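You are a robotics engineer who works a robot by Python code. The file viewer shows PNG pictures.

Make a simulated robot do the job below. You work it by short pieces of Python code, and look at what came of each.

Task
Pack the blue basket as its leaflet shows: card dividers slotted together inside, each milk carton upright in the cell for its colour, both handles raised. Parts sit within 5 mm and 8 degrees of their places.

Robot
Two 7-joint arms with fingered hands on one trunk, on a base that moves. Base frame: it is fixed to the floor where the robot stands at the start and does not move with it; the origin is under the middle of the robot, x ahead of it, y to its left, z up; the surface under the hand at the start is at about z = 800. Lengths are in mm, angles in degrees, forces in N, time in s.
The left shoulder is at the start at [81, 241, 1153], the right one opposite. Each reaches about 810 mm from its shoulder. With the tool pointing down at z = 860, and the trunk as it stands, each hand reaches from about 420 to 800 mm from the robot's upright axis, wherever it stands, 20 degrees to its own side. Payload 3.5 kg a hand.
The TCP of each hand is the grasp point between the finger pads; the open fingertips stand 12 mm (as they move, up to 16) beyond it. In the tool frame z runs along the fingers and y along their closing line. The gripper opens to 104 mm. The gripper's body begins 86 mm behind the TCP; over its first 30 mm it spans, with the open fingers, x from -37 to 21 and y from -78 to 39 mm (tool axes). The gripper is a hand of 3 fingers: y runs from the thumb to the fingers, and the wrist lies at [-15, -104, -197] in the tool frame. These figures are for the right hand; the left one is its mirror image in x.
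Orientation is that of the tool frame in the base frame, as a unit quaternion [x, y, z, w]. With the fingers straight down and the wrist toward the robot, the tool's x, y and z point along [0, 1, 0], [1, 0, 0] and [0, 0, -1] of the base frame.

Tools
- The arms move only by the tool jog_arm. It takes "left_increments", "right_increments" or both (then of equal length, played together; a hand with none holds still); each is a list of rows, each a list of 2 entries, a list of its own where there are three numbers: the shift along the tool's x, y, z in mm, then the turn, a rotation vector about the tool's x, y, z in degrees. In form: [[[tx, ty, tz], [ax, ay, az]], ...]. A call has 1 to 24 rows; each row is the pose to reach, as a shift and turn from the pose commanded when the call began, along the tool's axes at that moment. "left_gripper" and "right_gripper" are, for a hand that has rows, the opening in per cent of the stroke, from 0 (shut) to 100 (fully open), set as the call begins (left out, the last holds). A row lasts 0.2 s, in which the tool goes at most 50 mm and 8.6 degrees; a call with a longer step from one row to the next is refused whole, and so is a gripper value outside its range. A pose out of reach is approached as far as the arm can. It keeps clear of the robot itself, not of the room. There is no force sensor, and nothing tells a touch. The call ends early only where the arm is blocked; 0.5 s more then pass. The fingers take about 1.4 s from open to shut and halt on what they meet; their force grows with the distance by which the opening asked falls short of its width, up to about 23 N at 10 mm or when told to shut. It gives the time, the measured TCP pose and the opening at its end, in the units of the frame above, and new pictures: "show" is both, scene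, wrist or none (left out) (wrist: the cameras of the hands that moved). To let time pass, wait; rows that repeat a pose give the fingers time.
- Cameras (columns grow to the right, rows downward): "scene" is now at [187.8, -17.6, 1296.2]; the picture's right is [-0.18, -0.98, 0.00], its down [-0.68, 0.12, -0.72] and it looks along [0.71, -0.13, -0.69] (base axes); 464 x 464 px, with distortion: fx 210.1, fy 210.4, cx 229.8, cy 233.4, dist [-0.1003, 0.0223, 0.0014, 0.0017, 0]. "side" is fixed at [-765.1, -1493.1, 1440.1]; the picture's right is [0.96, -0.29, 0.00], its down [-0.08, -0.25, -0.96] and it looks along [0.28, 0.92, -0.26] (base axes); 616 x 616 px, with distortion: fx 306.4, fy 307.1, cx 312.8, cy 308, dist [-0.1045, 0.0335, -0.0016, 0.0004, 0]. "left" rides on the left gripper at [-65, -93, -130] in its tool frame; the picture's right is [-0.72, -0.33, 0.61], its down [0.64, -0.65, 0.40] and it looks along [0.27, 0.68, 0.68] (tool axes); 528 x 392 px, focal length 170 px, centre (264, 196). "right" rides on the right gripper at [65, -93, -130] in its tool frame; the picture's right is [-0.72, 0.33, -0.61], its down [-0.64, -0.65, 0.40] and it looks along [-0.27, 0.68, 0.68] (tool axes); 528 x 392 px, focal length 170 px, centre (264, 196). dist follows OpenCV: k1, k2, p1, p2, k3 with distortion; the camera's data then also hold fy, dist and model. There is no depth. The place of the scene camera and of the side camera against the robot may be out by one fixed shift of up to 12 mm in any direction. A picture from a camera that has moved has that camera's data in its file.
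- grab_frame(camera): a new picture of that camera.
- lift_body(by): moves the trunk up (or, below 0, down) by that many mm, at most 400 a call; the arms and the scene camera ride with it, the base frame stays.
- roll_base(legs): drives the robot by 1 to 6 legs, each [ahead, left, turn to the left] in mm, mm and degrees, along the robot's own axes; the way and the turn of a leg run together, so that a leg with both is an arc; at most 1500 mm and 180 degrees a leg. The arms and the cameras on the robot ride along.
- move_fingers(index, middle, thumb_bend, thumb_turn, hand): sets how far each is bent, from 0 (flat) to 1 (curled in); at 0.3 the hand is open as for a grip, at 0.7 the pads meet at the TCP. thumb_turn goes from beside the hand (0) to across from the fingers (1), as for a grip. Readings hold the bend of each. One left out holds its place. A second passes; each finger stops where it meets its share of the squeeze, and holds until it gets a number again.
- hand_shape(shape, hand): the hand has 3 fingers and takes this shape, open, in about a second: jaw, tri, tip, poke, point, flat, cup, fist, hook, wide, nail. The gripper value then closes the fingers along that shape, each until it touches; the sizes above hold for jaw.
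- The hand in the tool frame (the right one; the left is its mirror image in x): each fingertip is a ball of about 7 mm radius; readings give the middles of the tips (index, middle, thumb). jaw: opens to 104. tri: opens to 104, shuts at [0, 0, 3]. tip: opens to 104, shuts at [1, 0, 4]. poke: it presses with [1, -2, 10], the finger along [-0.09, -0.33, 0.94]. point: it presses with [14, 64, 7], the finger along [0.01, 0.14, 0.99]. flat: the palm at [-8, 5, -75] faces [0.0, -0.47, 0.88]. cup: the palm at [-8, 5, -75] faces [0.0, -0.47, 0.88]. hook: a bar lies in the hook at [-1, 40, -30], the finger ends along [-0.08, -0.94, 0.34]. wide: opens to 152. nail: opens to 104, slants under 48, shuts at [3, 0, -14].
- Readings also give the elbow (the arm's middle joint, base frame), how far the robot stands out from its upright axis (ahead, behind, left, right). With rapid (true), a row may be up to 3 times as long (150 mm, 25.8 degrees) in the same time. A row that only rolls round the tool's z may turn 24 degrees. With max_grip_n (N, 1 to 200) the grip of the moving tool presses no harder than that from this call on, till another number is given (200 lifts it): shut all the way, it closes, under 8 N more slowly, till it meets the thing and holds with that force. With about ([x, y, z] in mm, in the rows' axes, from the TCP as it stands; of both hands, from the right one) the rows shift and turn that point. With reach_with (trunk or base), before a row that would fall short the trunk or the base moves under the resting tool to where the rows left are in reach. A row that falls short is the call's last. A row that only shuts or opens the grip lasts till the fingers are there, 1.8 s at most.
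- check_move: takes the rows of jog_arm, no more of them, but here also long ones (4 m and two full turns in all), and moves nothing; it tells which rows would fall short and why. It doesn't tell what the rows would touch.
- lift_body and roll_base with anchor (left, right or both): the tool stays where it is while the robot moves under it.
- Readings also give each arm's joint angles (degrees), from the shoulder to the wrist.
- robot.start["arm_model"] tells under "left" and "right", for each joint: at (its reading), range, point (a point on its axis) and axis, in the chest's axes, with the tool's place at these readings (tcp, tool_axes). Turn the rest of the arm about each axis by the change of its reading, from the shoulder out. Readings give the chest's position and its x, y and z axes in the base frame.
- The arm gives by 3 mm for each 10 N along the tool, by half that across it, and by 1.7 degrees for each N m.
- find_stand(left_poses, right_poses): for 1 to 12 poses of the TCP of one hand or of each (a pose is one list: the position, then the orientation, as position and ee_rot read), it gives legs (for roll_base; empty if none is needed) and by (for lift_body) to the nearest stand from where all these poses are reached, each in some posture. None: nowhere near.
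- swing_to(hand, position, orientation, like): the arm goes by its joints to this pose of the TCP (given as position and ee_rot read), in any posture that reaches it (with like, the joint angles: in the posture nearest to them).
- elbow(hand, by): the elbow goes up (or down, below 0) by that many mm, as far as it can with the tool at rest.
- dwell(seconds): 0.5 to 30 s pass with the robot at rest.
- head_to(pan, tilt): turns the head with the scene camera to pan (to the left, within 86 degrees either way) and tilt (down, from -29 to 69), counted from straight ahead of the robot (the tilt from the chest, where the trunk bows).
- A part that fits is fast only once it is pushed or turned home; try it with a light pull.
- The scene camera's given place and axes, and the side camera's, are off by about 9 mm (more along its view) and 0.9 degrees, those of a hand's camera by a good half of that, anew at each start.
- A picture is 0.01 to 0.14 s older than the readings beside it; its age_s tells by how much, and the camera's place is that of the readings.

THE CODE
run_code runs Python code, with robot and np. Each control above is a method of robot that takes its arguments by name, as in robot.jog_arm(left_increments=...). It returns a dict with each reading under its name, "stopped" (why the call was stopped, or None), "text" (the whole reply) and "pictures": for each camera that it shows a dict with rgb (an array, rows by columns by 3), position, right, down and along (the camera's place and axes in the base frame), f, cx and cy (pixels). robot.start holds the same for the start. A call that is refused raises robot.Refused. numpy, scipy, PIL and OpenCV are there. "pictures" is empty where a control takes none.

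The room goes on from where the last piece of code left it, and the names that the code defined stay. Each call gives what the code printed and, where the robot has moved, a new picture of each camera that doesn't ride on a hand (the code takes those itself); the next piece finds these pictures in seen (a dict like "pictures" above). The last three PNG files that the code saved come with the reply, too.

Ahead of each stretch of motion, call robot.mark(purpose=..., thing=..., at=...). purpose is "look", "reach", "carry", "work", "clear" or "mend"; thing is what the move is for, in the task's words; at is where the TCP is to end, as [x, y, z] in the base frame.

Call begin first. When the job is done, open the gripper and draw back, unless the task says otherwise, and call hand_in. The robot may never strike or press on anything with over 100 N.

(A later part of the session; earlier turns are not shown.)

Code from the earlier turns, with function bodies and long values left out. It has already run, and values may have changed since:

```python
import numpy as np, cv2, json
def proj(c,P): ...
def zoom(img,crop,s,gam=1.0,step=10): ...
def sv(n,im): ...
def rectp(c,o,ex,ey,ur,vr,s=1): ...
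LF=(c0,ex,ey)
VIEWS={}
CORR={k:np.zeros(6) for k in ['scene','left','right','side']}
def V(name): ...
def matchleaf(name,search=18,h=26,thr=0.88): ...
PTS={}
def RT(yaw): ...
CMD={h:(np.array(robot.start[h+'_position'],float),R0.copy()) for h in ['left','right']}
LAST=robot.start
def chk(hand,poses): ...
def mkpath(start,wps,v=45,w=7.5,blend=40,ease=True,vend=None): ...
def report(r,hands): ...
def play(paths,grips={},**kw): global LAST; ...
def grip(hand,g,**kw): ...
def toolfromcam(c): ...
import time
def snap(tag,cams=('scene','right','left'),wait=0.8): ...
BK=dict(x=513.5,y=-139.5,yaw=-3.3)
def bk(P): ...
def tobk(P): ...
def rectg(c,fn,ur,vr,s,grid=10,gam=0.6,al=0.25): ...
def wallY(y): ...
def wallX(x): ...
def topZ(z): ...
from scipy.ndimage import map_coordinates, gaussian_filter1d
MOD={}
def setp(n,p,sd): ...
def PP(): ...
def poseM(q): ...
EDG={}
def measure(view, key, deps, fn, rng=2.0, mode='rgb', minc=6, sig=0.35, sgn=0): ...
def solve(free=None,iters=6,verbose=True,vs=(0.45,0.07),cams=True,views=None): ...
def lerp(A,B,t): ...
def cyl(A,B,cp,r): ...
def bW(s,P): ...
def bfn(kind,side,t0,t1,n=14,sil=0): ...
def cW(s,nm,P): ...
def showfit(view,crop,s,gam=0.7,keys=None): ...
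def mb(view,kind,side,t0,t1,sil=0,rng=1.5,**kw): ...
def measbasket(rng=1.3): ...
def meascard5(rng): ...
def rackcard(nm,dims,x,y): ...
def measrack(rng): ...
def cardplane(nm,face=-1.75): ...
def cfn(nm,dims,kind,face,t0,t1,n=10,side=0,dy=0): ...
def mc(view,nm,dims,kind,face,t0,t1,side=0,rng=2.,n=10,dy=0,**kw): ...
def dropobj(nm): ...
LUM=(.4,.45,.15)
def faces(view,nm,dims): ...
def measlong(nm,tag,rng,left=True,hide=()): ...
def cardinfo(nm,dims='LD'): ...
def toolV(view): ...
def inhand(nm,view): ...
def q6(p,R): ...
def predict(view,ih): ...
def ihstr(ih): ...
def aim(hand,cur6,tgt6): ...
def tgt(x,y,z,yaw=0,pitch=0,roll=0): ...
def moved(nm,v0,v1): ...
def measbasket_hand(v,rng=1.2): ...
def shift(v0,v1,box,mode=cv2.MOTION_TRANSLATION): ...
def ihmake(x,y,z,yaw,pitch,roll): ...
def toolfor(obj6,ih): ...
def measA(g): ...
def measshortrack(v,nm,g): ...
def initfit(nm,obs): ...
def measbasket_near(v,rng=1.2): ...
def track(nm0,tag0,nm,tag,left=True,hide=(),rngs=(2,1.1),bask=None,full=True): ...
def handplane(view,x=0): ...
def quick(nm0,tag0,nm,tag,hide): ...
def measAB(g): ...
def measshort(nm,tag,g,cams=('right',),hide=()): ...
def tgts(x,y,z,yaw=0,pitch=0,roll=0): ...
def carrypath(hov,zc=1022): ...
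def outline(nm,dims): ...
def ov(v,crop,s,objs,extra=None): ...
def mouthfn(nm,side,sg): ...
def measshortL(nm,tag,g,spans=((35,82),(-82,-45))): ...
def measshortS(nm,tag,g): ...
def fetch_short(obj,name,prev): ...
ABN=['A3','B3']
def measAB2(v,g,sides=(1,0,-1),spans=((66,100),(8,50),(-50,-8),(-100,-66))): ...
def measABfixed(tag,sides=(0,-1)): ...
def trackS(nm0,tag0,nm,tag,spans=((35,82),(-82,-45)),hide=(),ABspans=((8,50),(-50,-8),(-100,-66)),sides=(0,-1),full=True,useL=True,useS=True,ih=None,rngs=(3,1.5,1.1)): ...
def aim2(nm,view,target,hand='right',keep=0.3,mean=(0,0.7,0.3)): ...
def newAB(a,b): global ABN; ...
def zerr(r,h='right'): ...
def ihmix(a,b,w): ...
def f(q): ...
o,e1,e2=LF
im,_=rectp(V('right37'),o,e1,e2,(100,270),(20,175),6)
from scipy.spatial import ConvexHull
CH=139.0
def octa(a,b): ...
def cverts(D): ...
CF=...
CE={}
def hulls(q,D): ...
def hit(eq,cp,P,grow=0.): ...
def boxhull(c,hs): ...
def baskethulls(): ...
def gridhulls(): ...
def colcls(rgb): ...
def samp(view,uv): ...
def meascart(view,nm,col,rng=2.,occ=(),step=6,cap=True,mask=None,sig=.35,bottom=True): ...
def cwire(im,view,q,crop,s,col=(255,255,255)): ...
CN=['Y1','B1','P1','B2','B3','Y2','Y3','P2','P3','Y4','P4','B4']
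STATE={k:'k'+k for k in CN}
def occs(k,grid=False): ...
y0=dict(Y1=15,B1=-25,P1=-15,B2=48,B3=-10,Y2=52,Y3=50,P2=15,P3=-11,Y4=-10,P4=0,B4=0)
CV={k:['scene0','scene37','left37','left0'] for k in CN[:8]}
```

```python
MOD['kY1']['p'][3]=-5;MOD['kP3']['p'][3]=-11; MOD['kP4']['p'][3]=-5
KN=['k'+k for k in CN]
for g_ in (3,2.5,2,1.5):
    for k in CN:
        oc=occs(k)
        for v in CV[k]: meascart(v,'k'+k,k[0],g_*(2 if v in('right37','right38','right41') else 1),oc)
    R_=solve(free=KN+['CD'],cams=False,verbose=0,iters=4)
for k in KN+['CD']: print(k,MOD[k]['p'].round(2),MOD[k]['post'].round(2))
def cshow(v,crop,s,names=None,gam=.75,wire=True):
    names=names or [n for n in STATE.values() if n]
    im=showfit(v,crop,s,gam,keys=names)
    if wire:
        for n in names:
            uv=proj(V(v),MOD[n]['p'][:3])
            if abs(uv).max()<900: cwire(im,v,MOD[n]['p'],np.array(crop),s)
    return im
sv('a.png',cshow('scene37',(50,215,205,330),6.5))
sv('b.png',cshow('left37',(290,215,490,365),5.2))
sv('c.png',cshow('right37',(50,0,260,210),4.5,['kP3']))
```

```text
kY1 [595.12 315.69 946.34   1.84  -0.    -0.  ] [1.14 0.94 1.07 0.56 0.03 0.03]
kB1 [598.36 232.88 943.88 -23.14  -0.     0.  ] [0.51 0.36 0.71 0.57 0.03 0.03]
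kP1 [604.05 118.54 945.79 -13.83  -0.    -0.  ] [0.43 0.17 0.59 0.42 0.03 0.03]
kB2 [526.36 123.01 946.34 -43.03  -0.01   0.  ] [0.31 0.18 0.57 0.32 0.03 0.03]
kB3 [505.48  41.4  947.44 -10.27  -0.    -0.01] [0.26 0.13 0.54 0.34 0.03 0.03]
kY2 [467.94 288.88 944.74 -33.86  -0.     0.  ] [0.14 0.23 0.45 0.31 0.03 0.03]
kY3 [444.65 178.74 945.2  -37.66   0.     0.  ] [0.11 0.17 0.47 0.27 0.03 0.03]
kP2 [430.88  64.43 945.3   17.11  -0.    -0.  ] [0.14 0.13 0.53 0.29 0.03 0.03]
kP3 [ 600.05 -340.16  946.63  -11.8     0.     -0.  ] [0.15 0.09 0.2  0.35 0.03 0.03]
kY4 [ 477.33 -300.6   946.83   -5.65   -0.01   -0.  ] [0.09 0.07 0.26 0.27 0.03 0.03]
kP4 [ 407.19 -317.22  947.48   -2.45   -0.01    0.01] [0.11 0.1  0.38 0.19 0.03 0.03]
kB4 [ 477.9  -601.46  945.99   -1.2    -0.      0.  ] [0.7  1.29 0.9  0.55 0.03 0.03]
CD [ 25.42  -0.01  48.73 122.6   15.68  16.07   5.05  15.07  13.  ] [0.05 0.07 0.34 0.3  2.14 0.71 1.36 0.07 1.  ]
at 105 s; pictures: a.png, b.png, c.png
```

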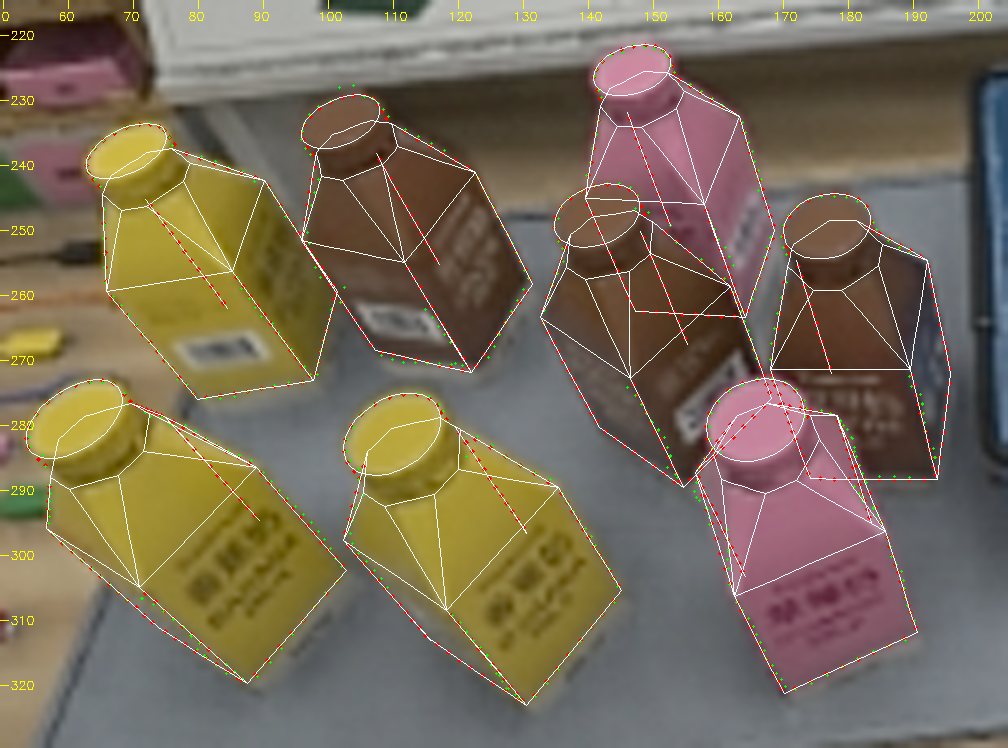

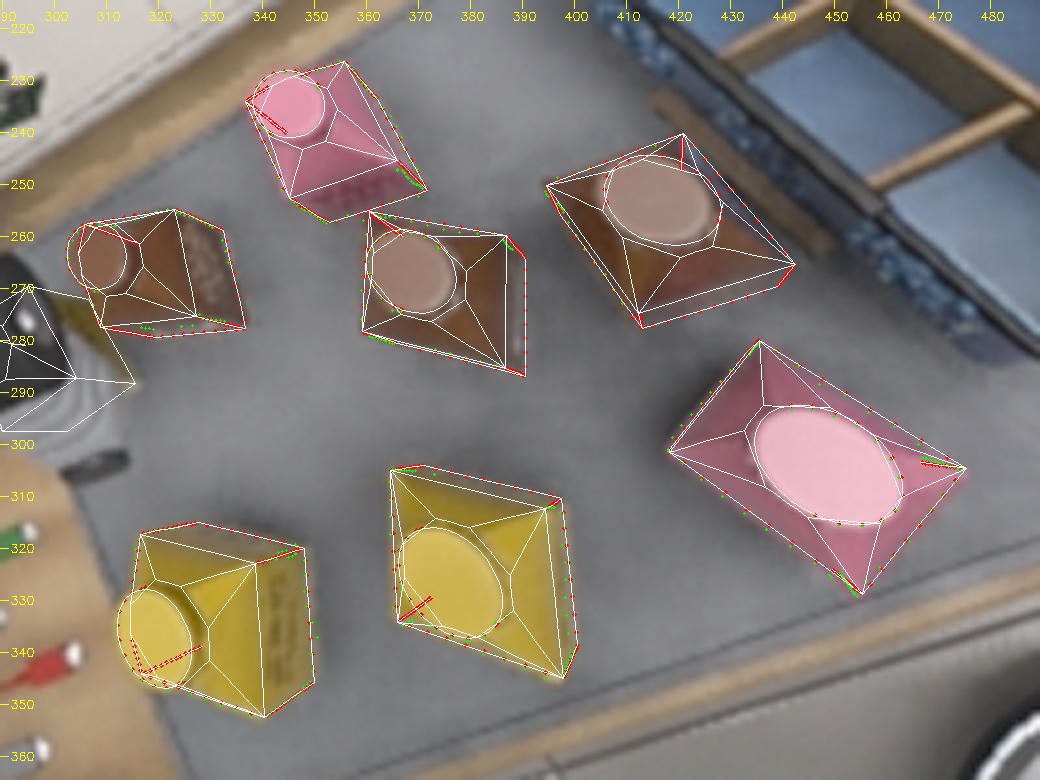

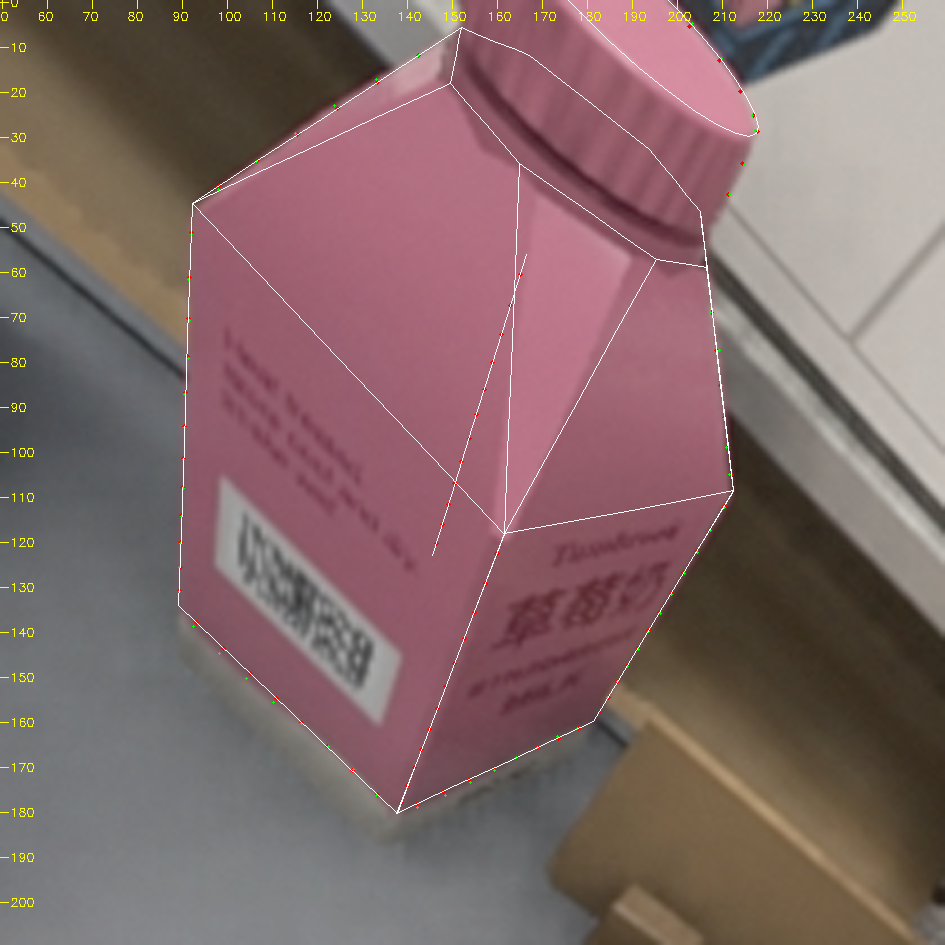

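```python
setp('CD',[25.8,1.2,49,124,19,15,6.2,15.2,13],[1,.02,2,3,.3,1,.5,1,1])
for k in CN:
    q=MOD['k'+k]['p'].copy(); q[2]=946.2; q[4:]=0; setp('k'+k,q,[4,4,.5,30,.03,.03])
for g_ in (2.5,2,1.5,1.2):
    for k in CN:
        oc=occs(k)
        for v in CV[k]: meascart(v,'k'+k,k[0],g_*(2 if v in('right37','right38','right41') else 1),oc,sig=.45)
    R_=solve(free=KN+['CD'],cams=False,verbose=0,iters=4)
t0=time.time(); R_=solve(verbose=0,iters=3); print(time.time()-t0)
for k in KN+['CD','bk']: print(k,MOD[k]['p'].round(2),MOD[k]['post'].round(2))
print(CORR)
for k,px in R_.items():
    if k[1][0] in KN: print(k[0],k[1][0],len(px),'%.2f %.2f'%(np.median(px),np.median(abs(px))),end=' | ')
sv('a.png',cshow('scene37',(280,190,440,310),6.5))
sv('b.png',cshow('right38',(0,240,300,392),3.4,['kY4','kP4']))
sv('c.png',cshow('right37',(50,0,260,210),4.5,['kP3']))
```

```text
34.110695362091064
kY1 [595.17 316.19 946.28   2.93   0.     0.  ] [0.8  0.7  0.48 1.81 0.03 0.03]
kB1 [596.1  231.85 946.06 -16.38   0.     0.  ] [0.54 0.45 0.44 1.33 0.03 0.03]
kP1 [603.73 118.68 946.16 -14.8   -0.    -0.  ] [0.5  0.33 0.42 0.86 0.03 0.03]
kB2 [526.53 123.31 946.23 -42.34  -0.01   0.  ] [0.42 0.32 0.41 0.69 0.03 0.03]
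kB3 [505.34  41.75 946.86 -12.31  -0.    -0.01] [0.36 0.28 0.4  0.64 0.03 0.03]
kY2 [467.66 288.4  945.83 -33.25  -0.     0.  ] [0.42 0.46 0.38 0.56 0.03 0.03]
kY3 [444.56 178.63 945.88 -38.23   0.     0.  ] [0.34 0.35 0.37 0.56 0.03 0.03]
kP2 [430.74  64.68 945.92  15.86  -0.    -0.  ] [0.28 0.28 0.39 0.44 0.03 0.03]
kP3 [ 599.52 -339.81  946.45  -10.8     0.     -0.  ] [0.4  0.34 0.34 0.56 0.03 0.03]
kY4 [ 477.06 -300.66  946.66   -6.16   -0.      0.  ] [0.22 0.23 0.32 0.34 0.03 0.03]
kP4 [ 407.74 -317.83  946.41   -1.77   -0.     -0.  ] [0.24 0.28 0.36 0.37 0.03 0.03]
kB4 [ 477.37 -600.77  946.25   -0.06   -0.      0.  ] [0.62 0.91 0.47 1.78 0.03 0.03]
CD [ 25.72   1.2   48.78 122.05  18.84  17.07   6.71  15.03  13.  ] [0.05 0.02 0.36 0.32 0.29 0.33 0.43 0.07 1.  ]
bk [ 510.34 -135.96   -3.3 ] [0.21 0.26 0.05]
{'scene': array([ 4.44154669,  4.43961513, -8.35366376, -0.31630667,  0.07154959,  0.38846649]), 'left': array([-5.86587715,  4.68214439,  7.81242228,  0.34809283,  0.32875583,  0.41001881]), 'right': array([ 4.34709005,  3.23362394, -5.28410143, -0.40892225,  0.4303836 , -0.60847805]), 'side': array([ 3.91001208, -1.33255471,  5.38768735, -0.56968296,  0.25255906,  0.25049861])}
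scene0 kY1 57 -0.06 0.12 | scene37 kY1 58 -0.07 0.13 | scene0 kB1 55 0.01 0.15 | scene37 kB1 55 -0.00 0.15 | left37 kB1 35 0.12 0.19 | left0 kB1 35 -0.01 0.15 | scene0 kP1 40 0.04 0.19 | scene37 kP1 39 0.02 0.20 | left37 kP1 59 -0.01 0.17 | left0 kP1 58 -0.04 0.16 | scene0 kB2 34 -0.02 0.13 | scene37 kB2 33 -0.05 0.14 | left37 kB2 50 0.31 0.31 | left0 kB2 52 0.22 0.23 | scene0 kB3 23 -0.06 0.30 | scene37 kB3 26 -0.03 0.29 | left37 kB3 19 0.28 0.47 | left0 kB3 22 0.03 0.39 | scene0 kY2 64 0.02 0.14 | scene37 kY2 64 0.03 0.14 | left37 kY2 53 -0.02 0.12 | left0 kY2 52 0.01 0.10 | scene0 kY3 54 0.07 0.13 | scene37 kY3 54 0.05 0.17 | left37 kY3 48 0.06 0.15 | left0 kY3 49 0.03 0.12 | scene0 kP2 63 0.05 0.20 | scene37 kP2 63 -0.01 0.19 | left37 kP2 66 -0.02 0.22 | left0 kP2 67 0.04 0.21 | scene0 kP3 40 0.07 0.16 | scene37 kP3 40 0.11 0.21 | right0 kP3 49 -0.01 0.28 | right37 kP3 55 -0.14 0.27 | scene0 kY4 27 0.05 0.08 | scene37 kY4 26 0.09 0.10 | right0 kY4 27 0.05 0.21 | scene0 kP4 51 -0.06 0.17 | scene37 kP4 53 -0.05 0.15 | scene38 kP4 52 -0.04 0.21 | scene0 kB4 36 -0.08 0.10 | scene38 kB4 47 -0.06 0.10 | right0 kB4 37 0.08 0.09 | right38 kY4 21 -0.20 0.20 | right41 kY4 20 -0.02 0.47 | right38 kP4 16 -0.09 0.10 |
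at 105 s; pictures: a.png, b.png, c.png
```

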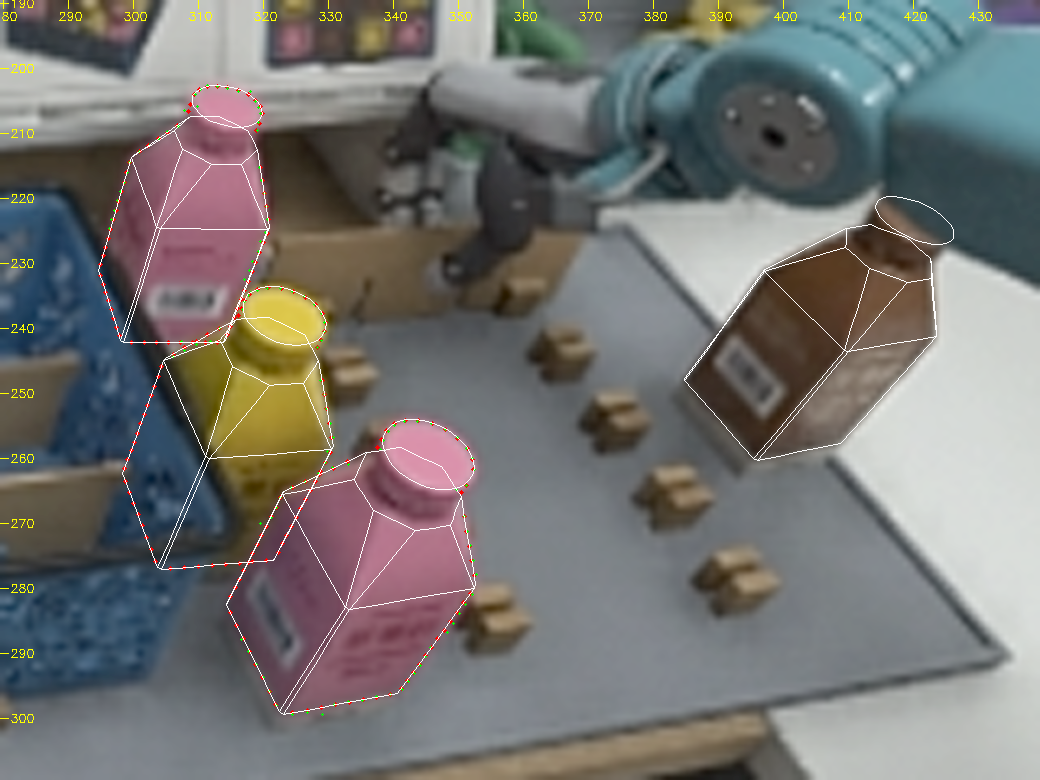

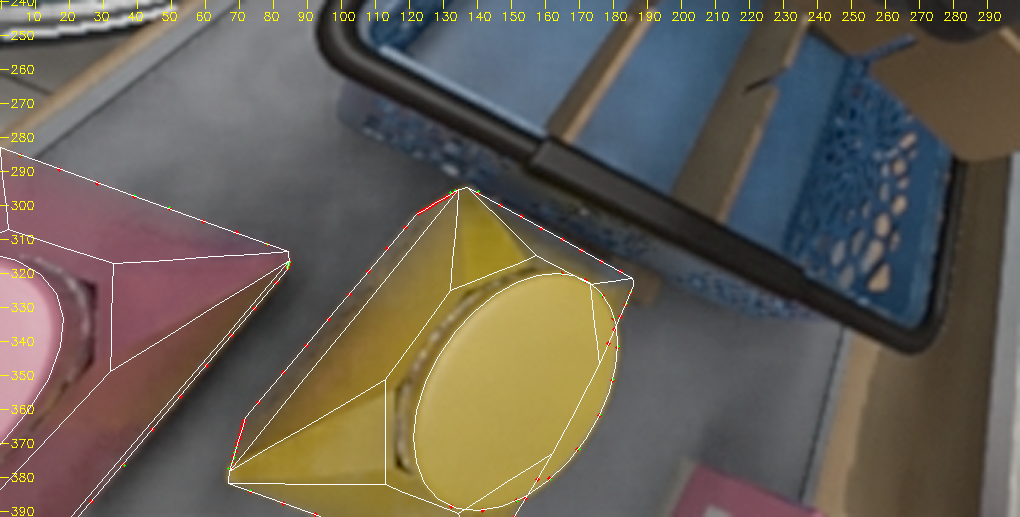

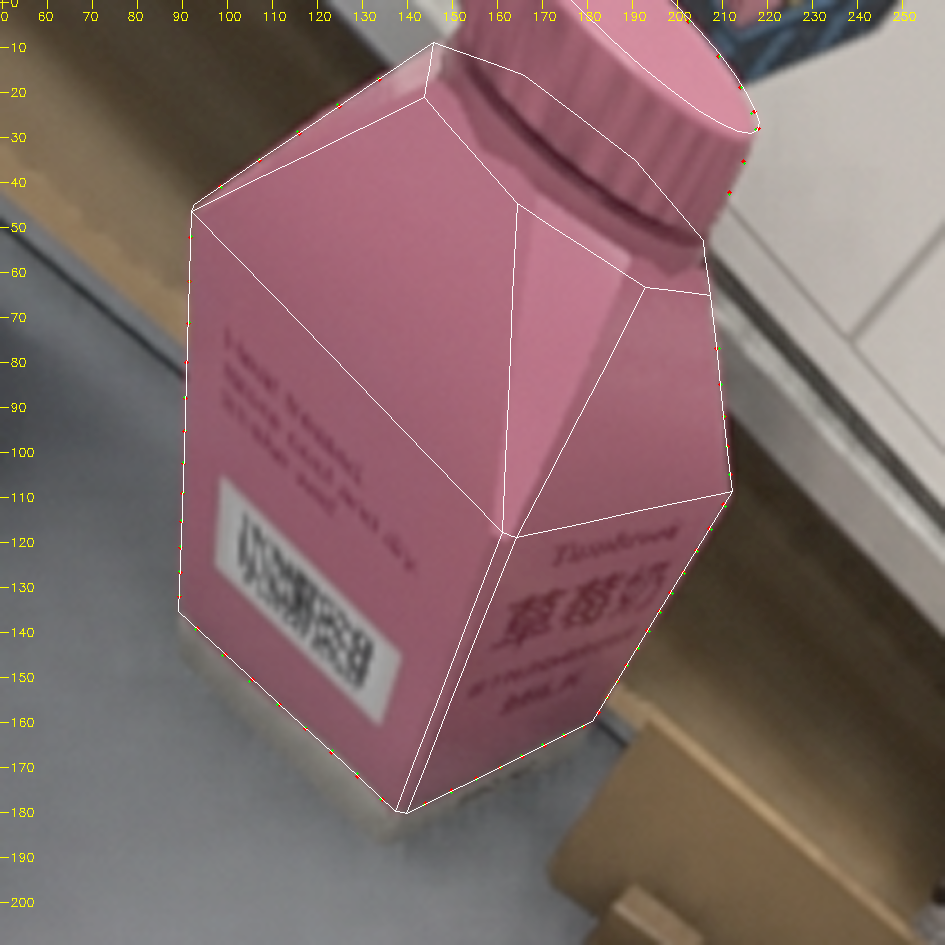

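```python
p,R=poseM(MOD['kP3']['p']); h=MOD['CD']['p'][0]
a=rectg(V('right37'),lambda U,W:np.stack([np.full_like(U,-h),U,W-946.45],-1)@R.T+p,(40,-40),(850,795),8,grid=5,al=.15)
b=rectg(V('right37'),lambda U,W:np.stack([U,np.full_like(U,-h),W-946.45],-1)@R.T+p,(-40,40),(850,795),8,grid=5,al=.15)
sv('a.png',np.hstack([a,b]))
cp=V('right37')['position']; d=(cp-p); d[2]=0; d/=np.linalg.norm(d); e=np.cross([0,0,1],d)
def cylf(U,W): 
    t=np.radians(U); return p*[1,1,0]+15*(np.cos(t)[...,None]*d+np.sin(t)[...,None]*e)+W[...,None]*np.array([0,0,1.])
sv('b.png',rectg(V('right37'),lambda U,W:cylf(U*3,W),(-25,25),(952,915),14,grid=5,al=.15))
print(CMD['left'][0], LAST['left_joint angles'], robot.start['arm_model']['left'])
```

```text
[ 541.8  147.9 1240.1] [113.6, 23.9, -51.5, 86.5, 64.7, -115.1, 49.6] {'at': [113.75, 23.85, -51.5, 86.42, 64.75, -115.17, 49.59], 'range': [[-66.0, 170.0], [-23.0, 147.0], [-147.0, 147.0], [2.0, 144.0], [-164.0, 164.0], [-115.0, 115.0], [-172.0, 172.0]], 'point': [[20.0, 173.5, 0.0], [20.0, 240.5, 0.0], [95.8, 277.1, 33.3], [273.6, 341.9, 131.1], [305.7, 293.4, 204.5], [322.9, 162.9, 340.5], [363.1, 162.9, 302.9]], 'axis': [[0.0, -1.0, 0.0], [-0.4027, 0.0, 0.9153], [-0.8372, -0.4043, -0.3683], [0.5455, -0.5693, -0.615], [-0.0912, 0.6892, -0.7188], [-0.5208, -0.6483, -0.5555], [-0.7295, -0.0001, 0.684]], 'slides': [False, False, False, False, False, False, False], 'tcp': [459.6, 147.8, 164.1], 'tool_axes': [[-0.0001, 1.0, 0.0], [0.9853, 0.0001, 0.1709], [0.1709, 0.0001, -0.9853]]}
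at 105 s; pictures: a.png, b.png
```

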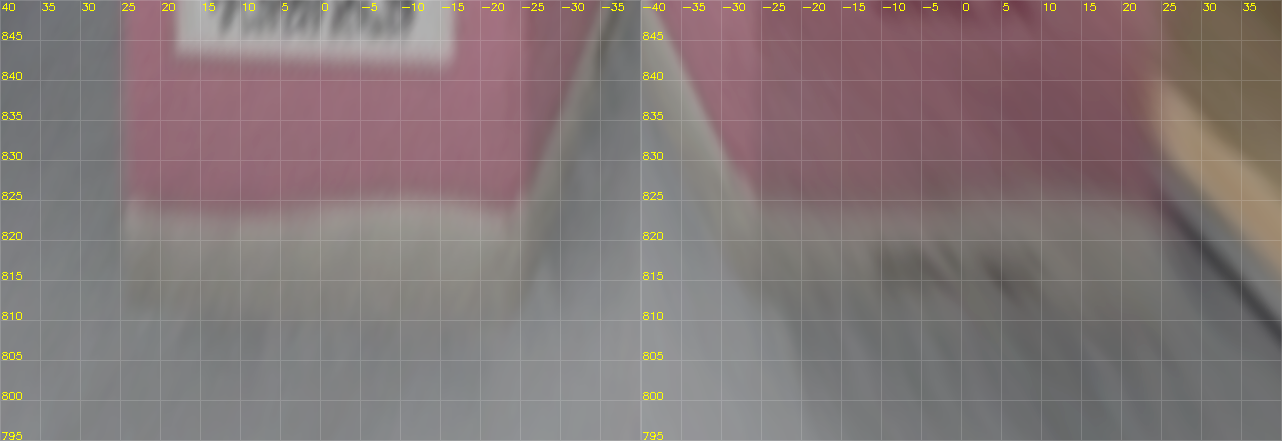

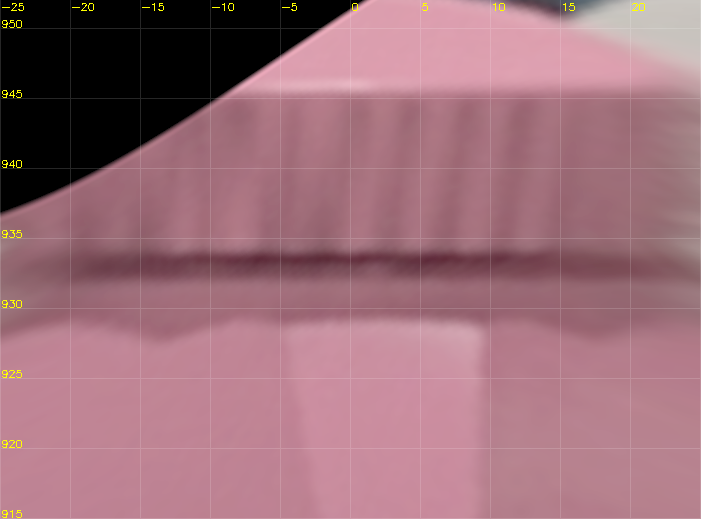

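```python
CH=136.0
GC=np.array([0.65,-2.05])
def cell(i,j,z,dx=0,dy=0,k=0):
    # i: +1 far,0,-1 near ; j: 0..3 left to right ; z: cap top
    return np.r_[bk([GC[0]+59*i+dx,GC[1]+88.5-59*j+dy,z]),BK['yaw']+90*k,0,0]
def capgrasp(hand,k,psi):
    q=MOD['k'+k]['p']; R=RT(psi); s=1 if hand=='right' else -1
    return q[:3]-R@np.array([-2.0*s,0.3,-4.8]),R
def reachpath(hand,g,zc=992,v=46):
    p,R=CMD[hand]; w=[]
    if p[2]<zc-5: w.append((np.r_[p[:2],zc],R))
    w+=[(np.r_[g[0][:2],zc],g[1]),(g[0]+[0,0,16],g[1])]
    pa=mkpath((p,R),w,v=v,w=8,blend=22)
    return pa+mkpath(pa[-1],[g],v=8)
g=capgrasp('right','P3',2.5)
pa=reachpath('right',g,zc=1000)
print(len(pa)); print(chk('right',pa[::2]+[g]))
robot.mark(purpose='reach',thing='pink milk carton',at=g[0].round().tolist())
play({'right':pa},{'right':45})
snap('46')
sv('a.png',cshow('right46',(120,100,400,340),3.6,['kP3']))
sv('b.png',zoom(VIEWS['scene46']['rgb'],(195,150,380,310),5.5,.8))
```

```text
20
every row is in reach
right fingertips at the last pose, as now bent (base frame): [[611.0, -332.0, 938.0], [612.0, -348.0, 939.0], [584.0, -338.0, 940.0]]
right pos [ 598.6 -337.4  941.6] err [-0.5  0.4 -0. ] [-0.    0.16  0.09] yaw 2.59 gap 47.2 tips [[6.5, 31.1, 3.5], [-11.0, 29.5, 2.6], [0.2, -32.5, 2.0]] 
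   q [88.3, 60.9, -77.1, 96.0, 63.9, -62.4, 36.3] elbow [249.8, -491.5, 1125.9]
t 109.6 stopped None chest [61.1, -0.8, 1157.1] base [3.6, -0.2, -0.0]
at 110 s; pictures: scene, side, a.png, b.png
```

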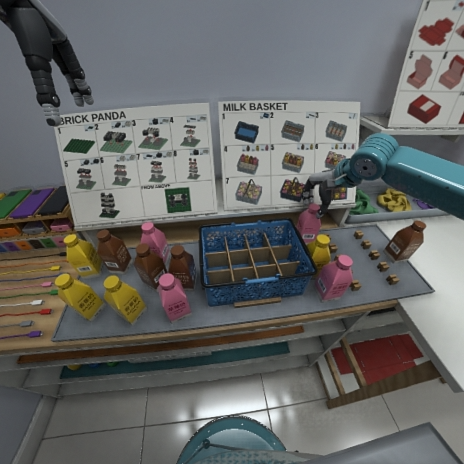

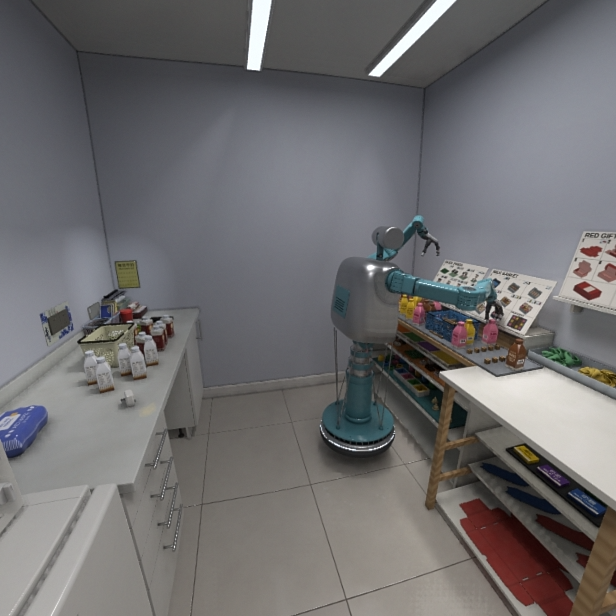

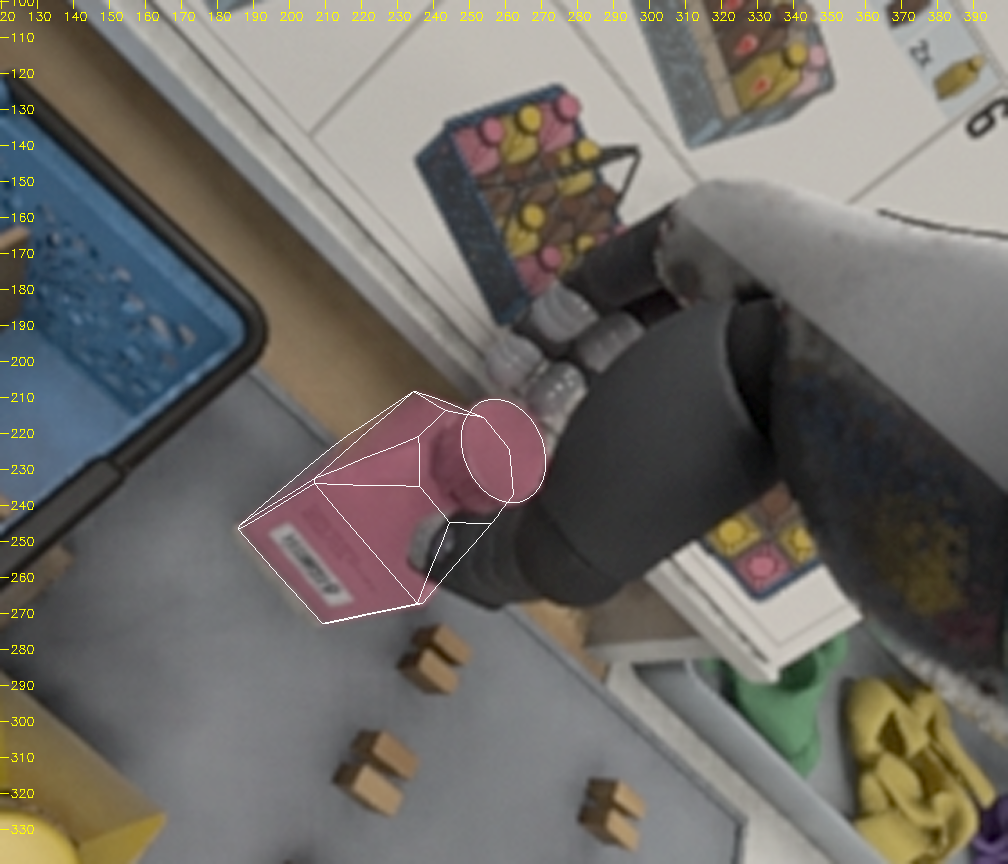

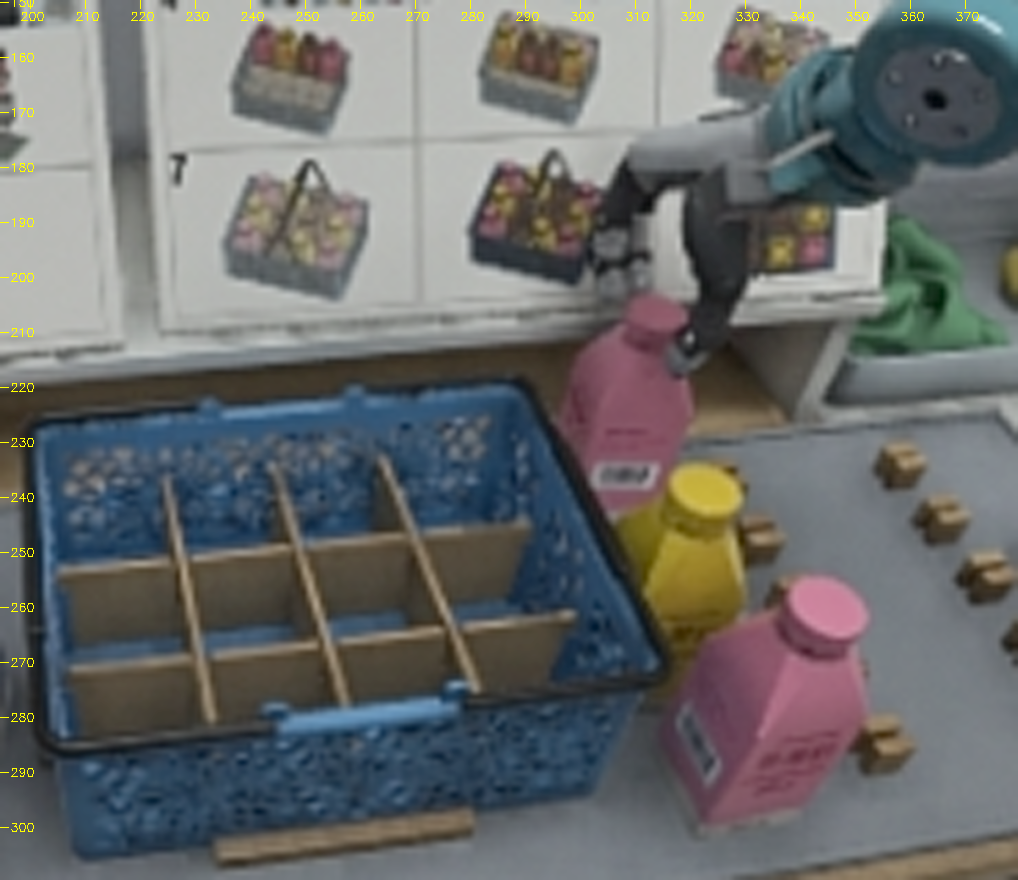

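```python
for v in ['scene46','left46','right46']: print(matchleaf(v,search=6,thr=0.93))
newAB('A6','B6')
XN=['X0','X1','X2']
for nm,s in zip(XN,(1,0,-1)): setp(nm,tgts(GC[0],GC[1]+59*s,872.4),[1.5,2,1,1,.7,.5])
def measgrid(v,g=1.2,names=None,occ=(),mask=None,sig=.4):
    # top faces of dividers: both edges, where not hidden
    c=V(v); cp=np.array(c['position']); H,W=c['rgb'].shape[:2]
    for nm in names or (ABN+XN):
        dims='SD' if nm in XN else 'LD'
        sp=[(-82,-38),(-22,22),(38,82)] if dims=='SD' else [(-112,-68),(-50,-9),(9,50),(68,112)]
        for t in sp:
            for f in (1,-1):
                key=(v,(nm,'top',f,t[0],0,0))
                mc(v,nm,dims,'top',f,*t,rng=g,mode=LUM,n=6,sig=sig)
                e=EDG.get(key)
                if e:
                    A=e['fn'](PP(),cp)[0][e['ok']]; keep=np.ones(len(A),bool)
                    for eq in occ: keep&=~hit(eq,cp,A,1.)
                    if mask is not None: keep&=~mask[np.clip(e['q'][:,1].round().astype(int),0,H-1),np.clip(e['q'][:,0].round().astype(int),0,W-1)]
                    if keep.sum()<2: EDG.pop(key)
                    else:
                        ok=e['ok'].copy(); ok[np.where(ok)[0][~keep]]=False; e.update(ok=ok,q=e['q'][keep],n=e['n'][keep])
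for it in range(2):
    for v in ['scene46','left46','right46']: measgrid(v,1.1,occ=occs(None))
    solve(free=ABN+XN,cams=False,verbose=0)
R_=solve(verbose=0,iters=2)
BK.update(x=MOD['bk']['p'][0],y=MOD['bk']['p'][1],yaw=MOD['bk']['p'][2])
for k in ABN+XN: print(k,tobk(MOD[k]['p'][:3]).round(2),(MOD[k]['p'][3:]-[BK['yaw'],0,0]).round(2),MOD[k]['post'].round(2))
sv('a.png',showfit('right46',(0,0,220,300),3.4,keys=ABN+XN))
sv('b.png',showfit('scene46',(195,210,320,300),8,keys=ABN+XN))
sv('c.png',showfit('left46',(400,130,528,290),6,keys=ABN+XN))
```

```text
30
15
5
A6 [ 29.99  -2.2  872.69] [ 0.2  -0.75  0.08] [0.26 1.5  0.26 0.09 0.7  0.05]
B6 [-28.91  -2.72 872.55] [ 0.15 -0.72 -0.  ] [0.25 1.5  0.25 0.09 0.7  0.05]
X0 [  0.73  57.05 870.5 ] [90.9   0.04  0.04] [1.5  0.33 0.84 0.21 0.7  0.47]
X1 [  0.73  -2.14 874.25] [91.03  0.04 -0.42] [1.5  0.3  0.5  0.24 0.7  0.38]
X2 [  0.78 -60.58 873.6 ] [90.09 -0.05  0.51] [1.5  0.28 0.48 0.2  0.7  0.34]
at 110 s; pictures: a.png, b.png, c.png
```

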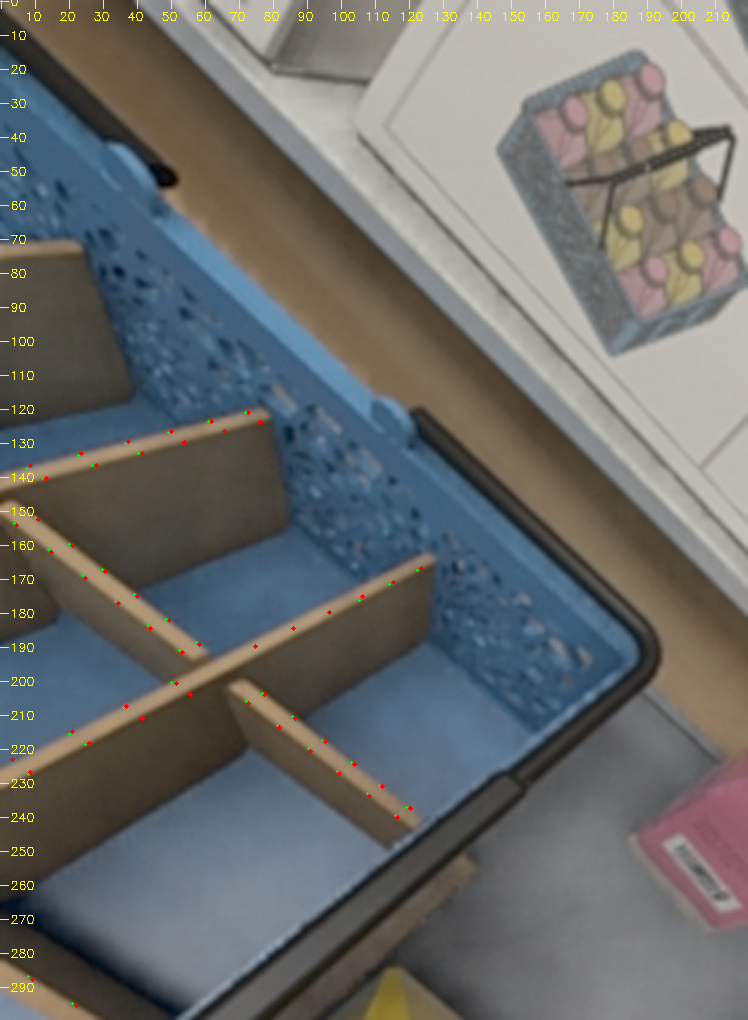

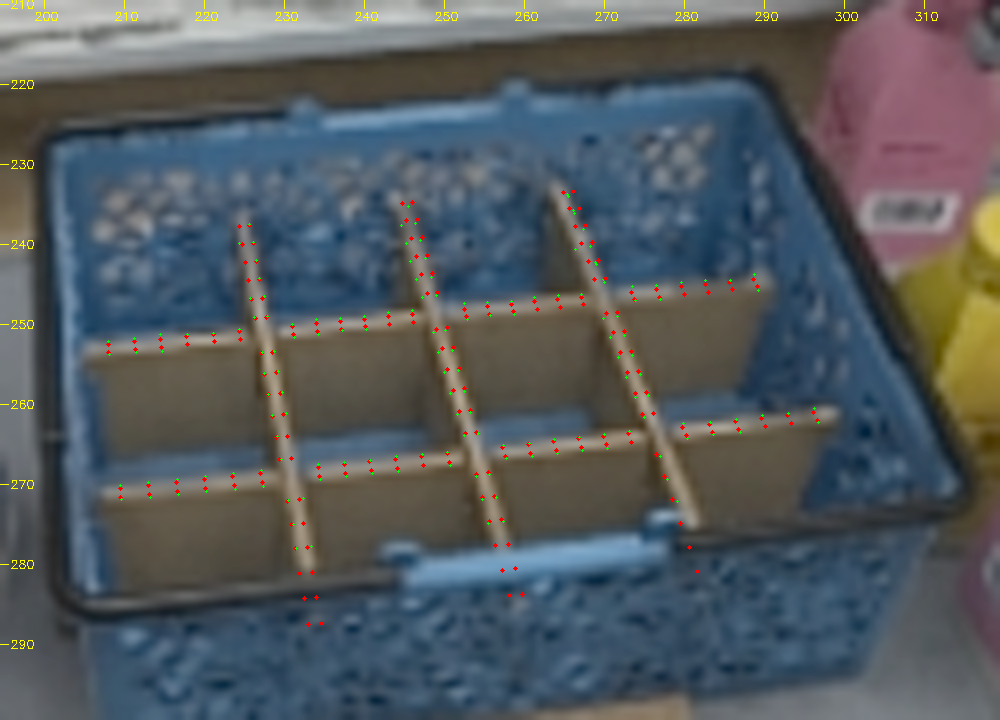

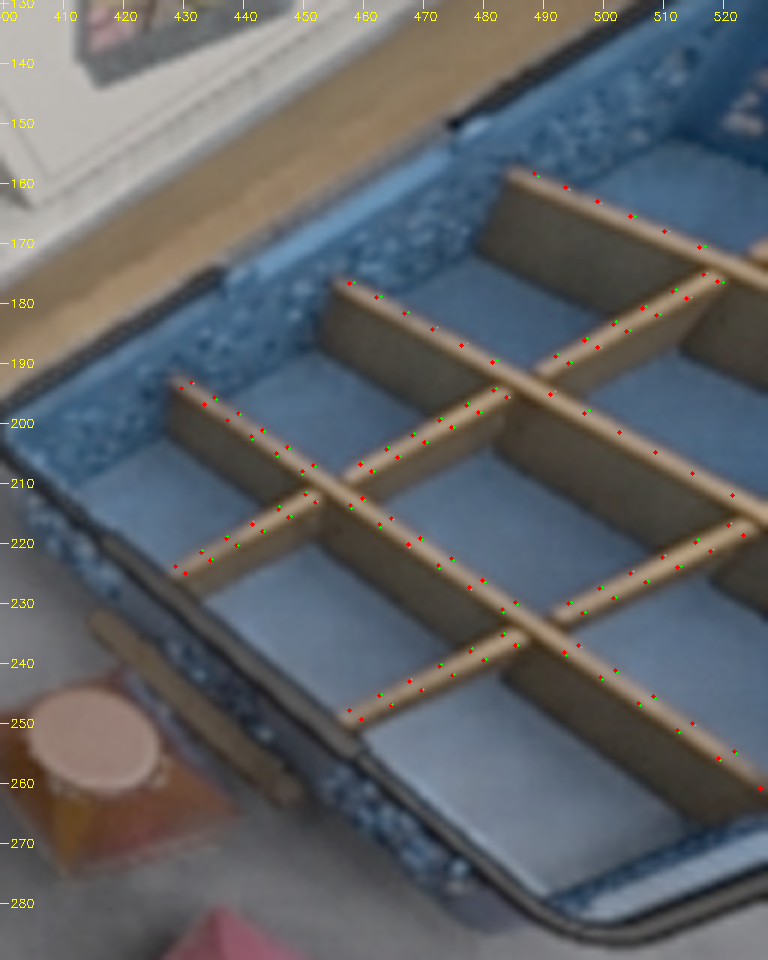

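```python
def measridge(v,g=2.5,names=None,occ=(),mask=None,sig=.3):
    c=V(v); cp=np.array(c['position']); H,W=c['rgb'].shape[:2]
    for nm in names or (ABN+XN):
        for k in [k for k in EDG if k[0]==v and k[1][0]==nm]: EDG.pop(k)
        sp=[(-82,-38),(-22,22),(38,82)] if nm in XN else [(-112,-68),(-50,-9),(9,50),(68,112)]
        ts_=np.concatenate([np.linspace(a,b,6) for a,b in sp])
        def fn(s,cp,nm=nm,ts_=ts_):
            p,R=poseM(s[nm]); A=p+ts_[:,None]*R[:,1]; return A,A+R[:,1]*.5
        A,B=fn(PP(),cp); a=proj(c,A); t=proj(c,B)-a; t/=np.linalg.norm(t,axis=1)[:,None]+1e-9; n=np.stack([-t[:,1],t[:,0]],1)
        ok=(a[:,0]>5)&(a[:,0]<W-6)&(a[:,1]>5)&(a[:,1]<H-6)
        for eq in occ: ok&=~hit(eq,cp,A,3.)
        if mask is not None: ok&=~mask[np.clip(a[:,1].round().astype(int),0,H-1),np.clip(a[:,0].round().astype(int),0,W-1)]
        R=poseM(MOD[nm]['p'])[1]; wd=np.abs(((proj(c,A+R[:,0]*1.8)-proj(c,A-R[:,0]*1.8))*n).sum(1))
        ds=np.arange(-g-7,g+7.01,.125); pr=samp(v,a[:,None,None,:]+ds[None,:,None,None]*n[:,None,None,:]+np.array([-1.,0,1.])[None,None,:,None]*t[:,None,None,:]).mean(2)
        off=np.zeros(len(a)); idx=np.where(abs(ds)<=g)[0]
        for i in np.where(ok)[0]:
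            y=pr[i,:,0]; w=int(np.clip(wd[i]/2+1.5,2,6)*8); ys=gaussian_filter1d(y,max(2,wd[i]*2)); j=idx[np.argmax(ys[idx])]
            r_,g_,b_=pr[i,j]
            if j in(idx[0],idx[-1]) or not(1.08<r_/g_<1.35 and 1.05<g_/b_<1.5) or min(y[j]-y[j-w],y[j]-y[j+w])<15: ok[i]=False; continue
            e=[]
            for s_ in(1,-1):
                seg=y[j:j+w+1] if s_>0 else y[j-w:j+1][::-1]; lv=(y[j]+seg.min())/2; m=np.argmax(seg<lv); e.append(s_*(m-1+(seg[m-1]-lv)/(seg[m-1]-seg[m]))/8)
            off[i]=ds[j]+(e[0]+e[1])/2
        if ok.sum()>=2: EDG[(v,(nm,'ridge'))]=dict(fn=fn,deps=[nm],ok=ok,q=(a+n*off[:,None])[ok],n=n[ok],s=sig*max(1,np.sqrt(ok.sum()/5)))
for nm,s in zip(XN,(1,0,-1)): setp(nm,tgts(GC[0],GC[1]+59*s,872.6),[1.5,2,1,2,.7,.4])
for g_ in (3.5,2):
    for v in ['scene46','left46','right46']: measridge(v,g_,occ=occs(None))
    solve(free=ABN+XN,cams=False,verbose=0)
R_=solve(verbose=0,iters=2)
BK.update(x=MOD['bk']['p'][0],y=MOD['bk']['p'][1],yaw=MOD['bk']['p'][2])
def gridinfo():
    for k in ABN+XN: print(k,tobk(MOD[k]['p'][:3]).round(2),(MOD[k]['p'][3:]-[BK['yaw'],0,0]).round(2),MOD[k]['post'].round(2))
gridinfo()
for k,px in R_.items():
    if k[1][1]=='ridge': print(k[0],k[1][0],len(px),'%.2f %.2f'%(np.median(px),np.median(abs(px))),end=' | ')
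sv('a.png',showfit('right46',(0,0,220,300),3.4,keys=ABN+XN))
sv('b.png',showfit('scene46',(195,210,320,300),8,keys=ABN+XN))
sv('c.png',showfit('left46',(400,130,528,290),6,keys=ABN+XN))
```

```text
A6 [ 30.    -2.21 872.57] [ 0.21 -0.55  0.09] [0.28 1.5  0.28 0.12 0.7  0.05]
B6 [-28.87  -2.72 872.6 ] [ 0.23 -0.51 -0.  ] [0.26 1.5  0.28 0.11 0.7  0.05]
X0 [  0.65  57.13 872.15] [91.1   0.   -0.01] [1.5  0.38 0.9  0.3  0.7  0.4 ]
X1 [  0.64  -1.46 872.67] [91.84  0.   -0.09] [1.5  0.3  0.47 0.27 0.7  0.31]
X2 [  0.63 -60.27 872.65] [92.54  0.   -0.11] [1.5  0.28 0.47 0.2  0.7  0.3 ]
scene46 A6 6 -0.09 0.12 | scene46 B6 7 0.06 0.06 | scene46 X0 7 0.09 0.09 | scene46 X1 7 0.01 0.04 | scene46 X2 7 -0.01 0.05 | left46 A6 17 0.03 0.04 | left46 B6 10 -0.03 0.05 | left46 X0 17 -0.06 0.06 | left46 X1 11 -0.03 0.05 | left46 X2 6 0.01 0.02 | right46 A6 11 -0.02 0.04 | right46 B6 2 -0.01 0.06 | right46 X1 6 -0.01 0.03 | right46 X2 10 0.00 0.02 |
at 110 s; pictures: a.png, b.png, c.png
```

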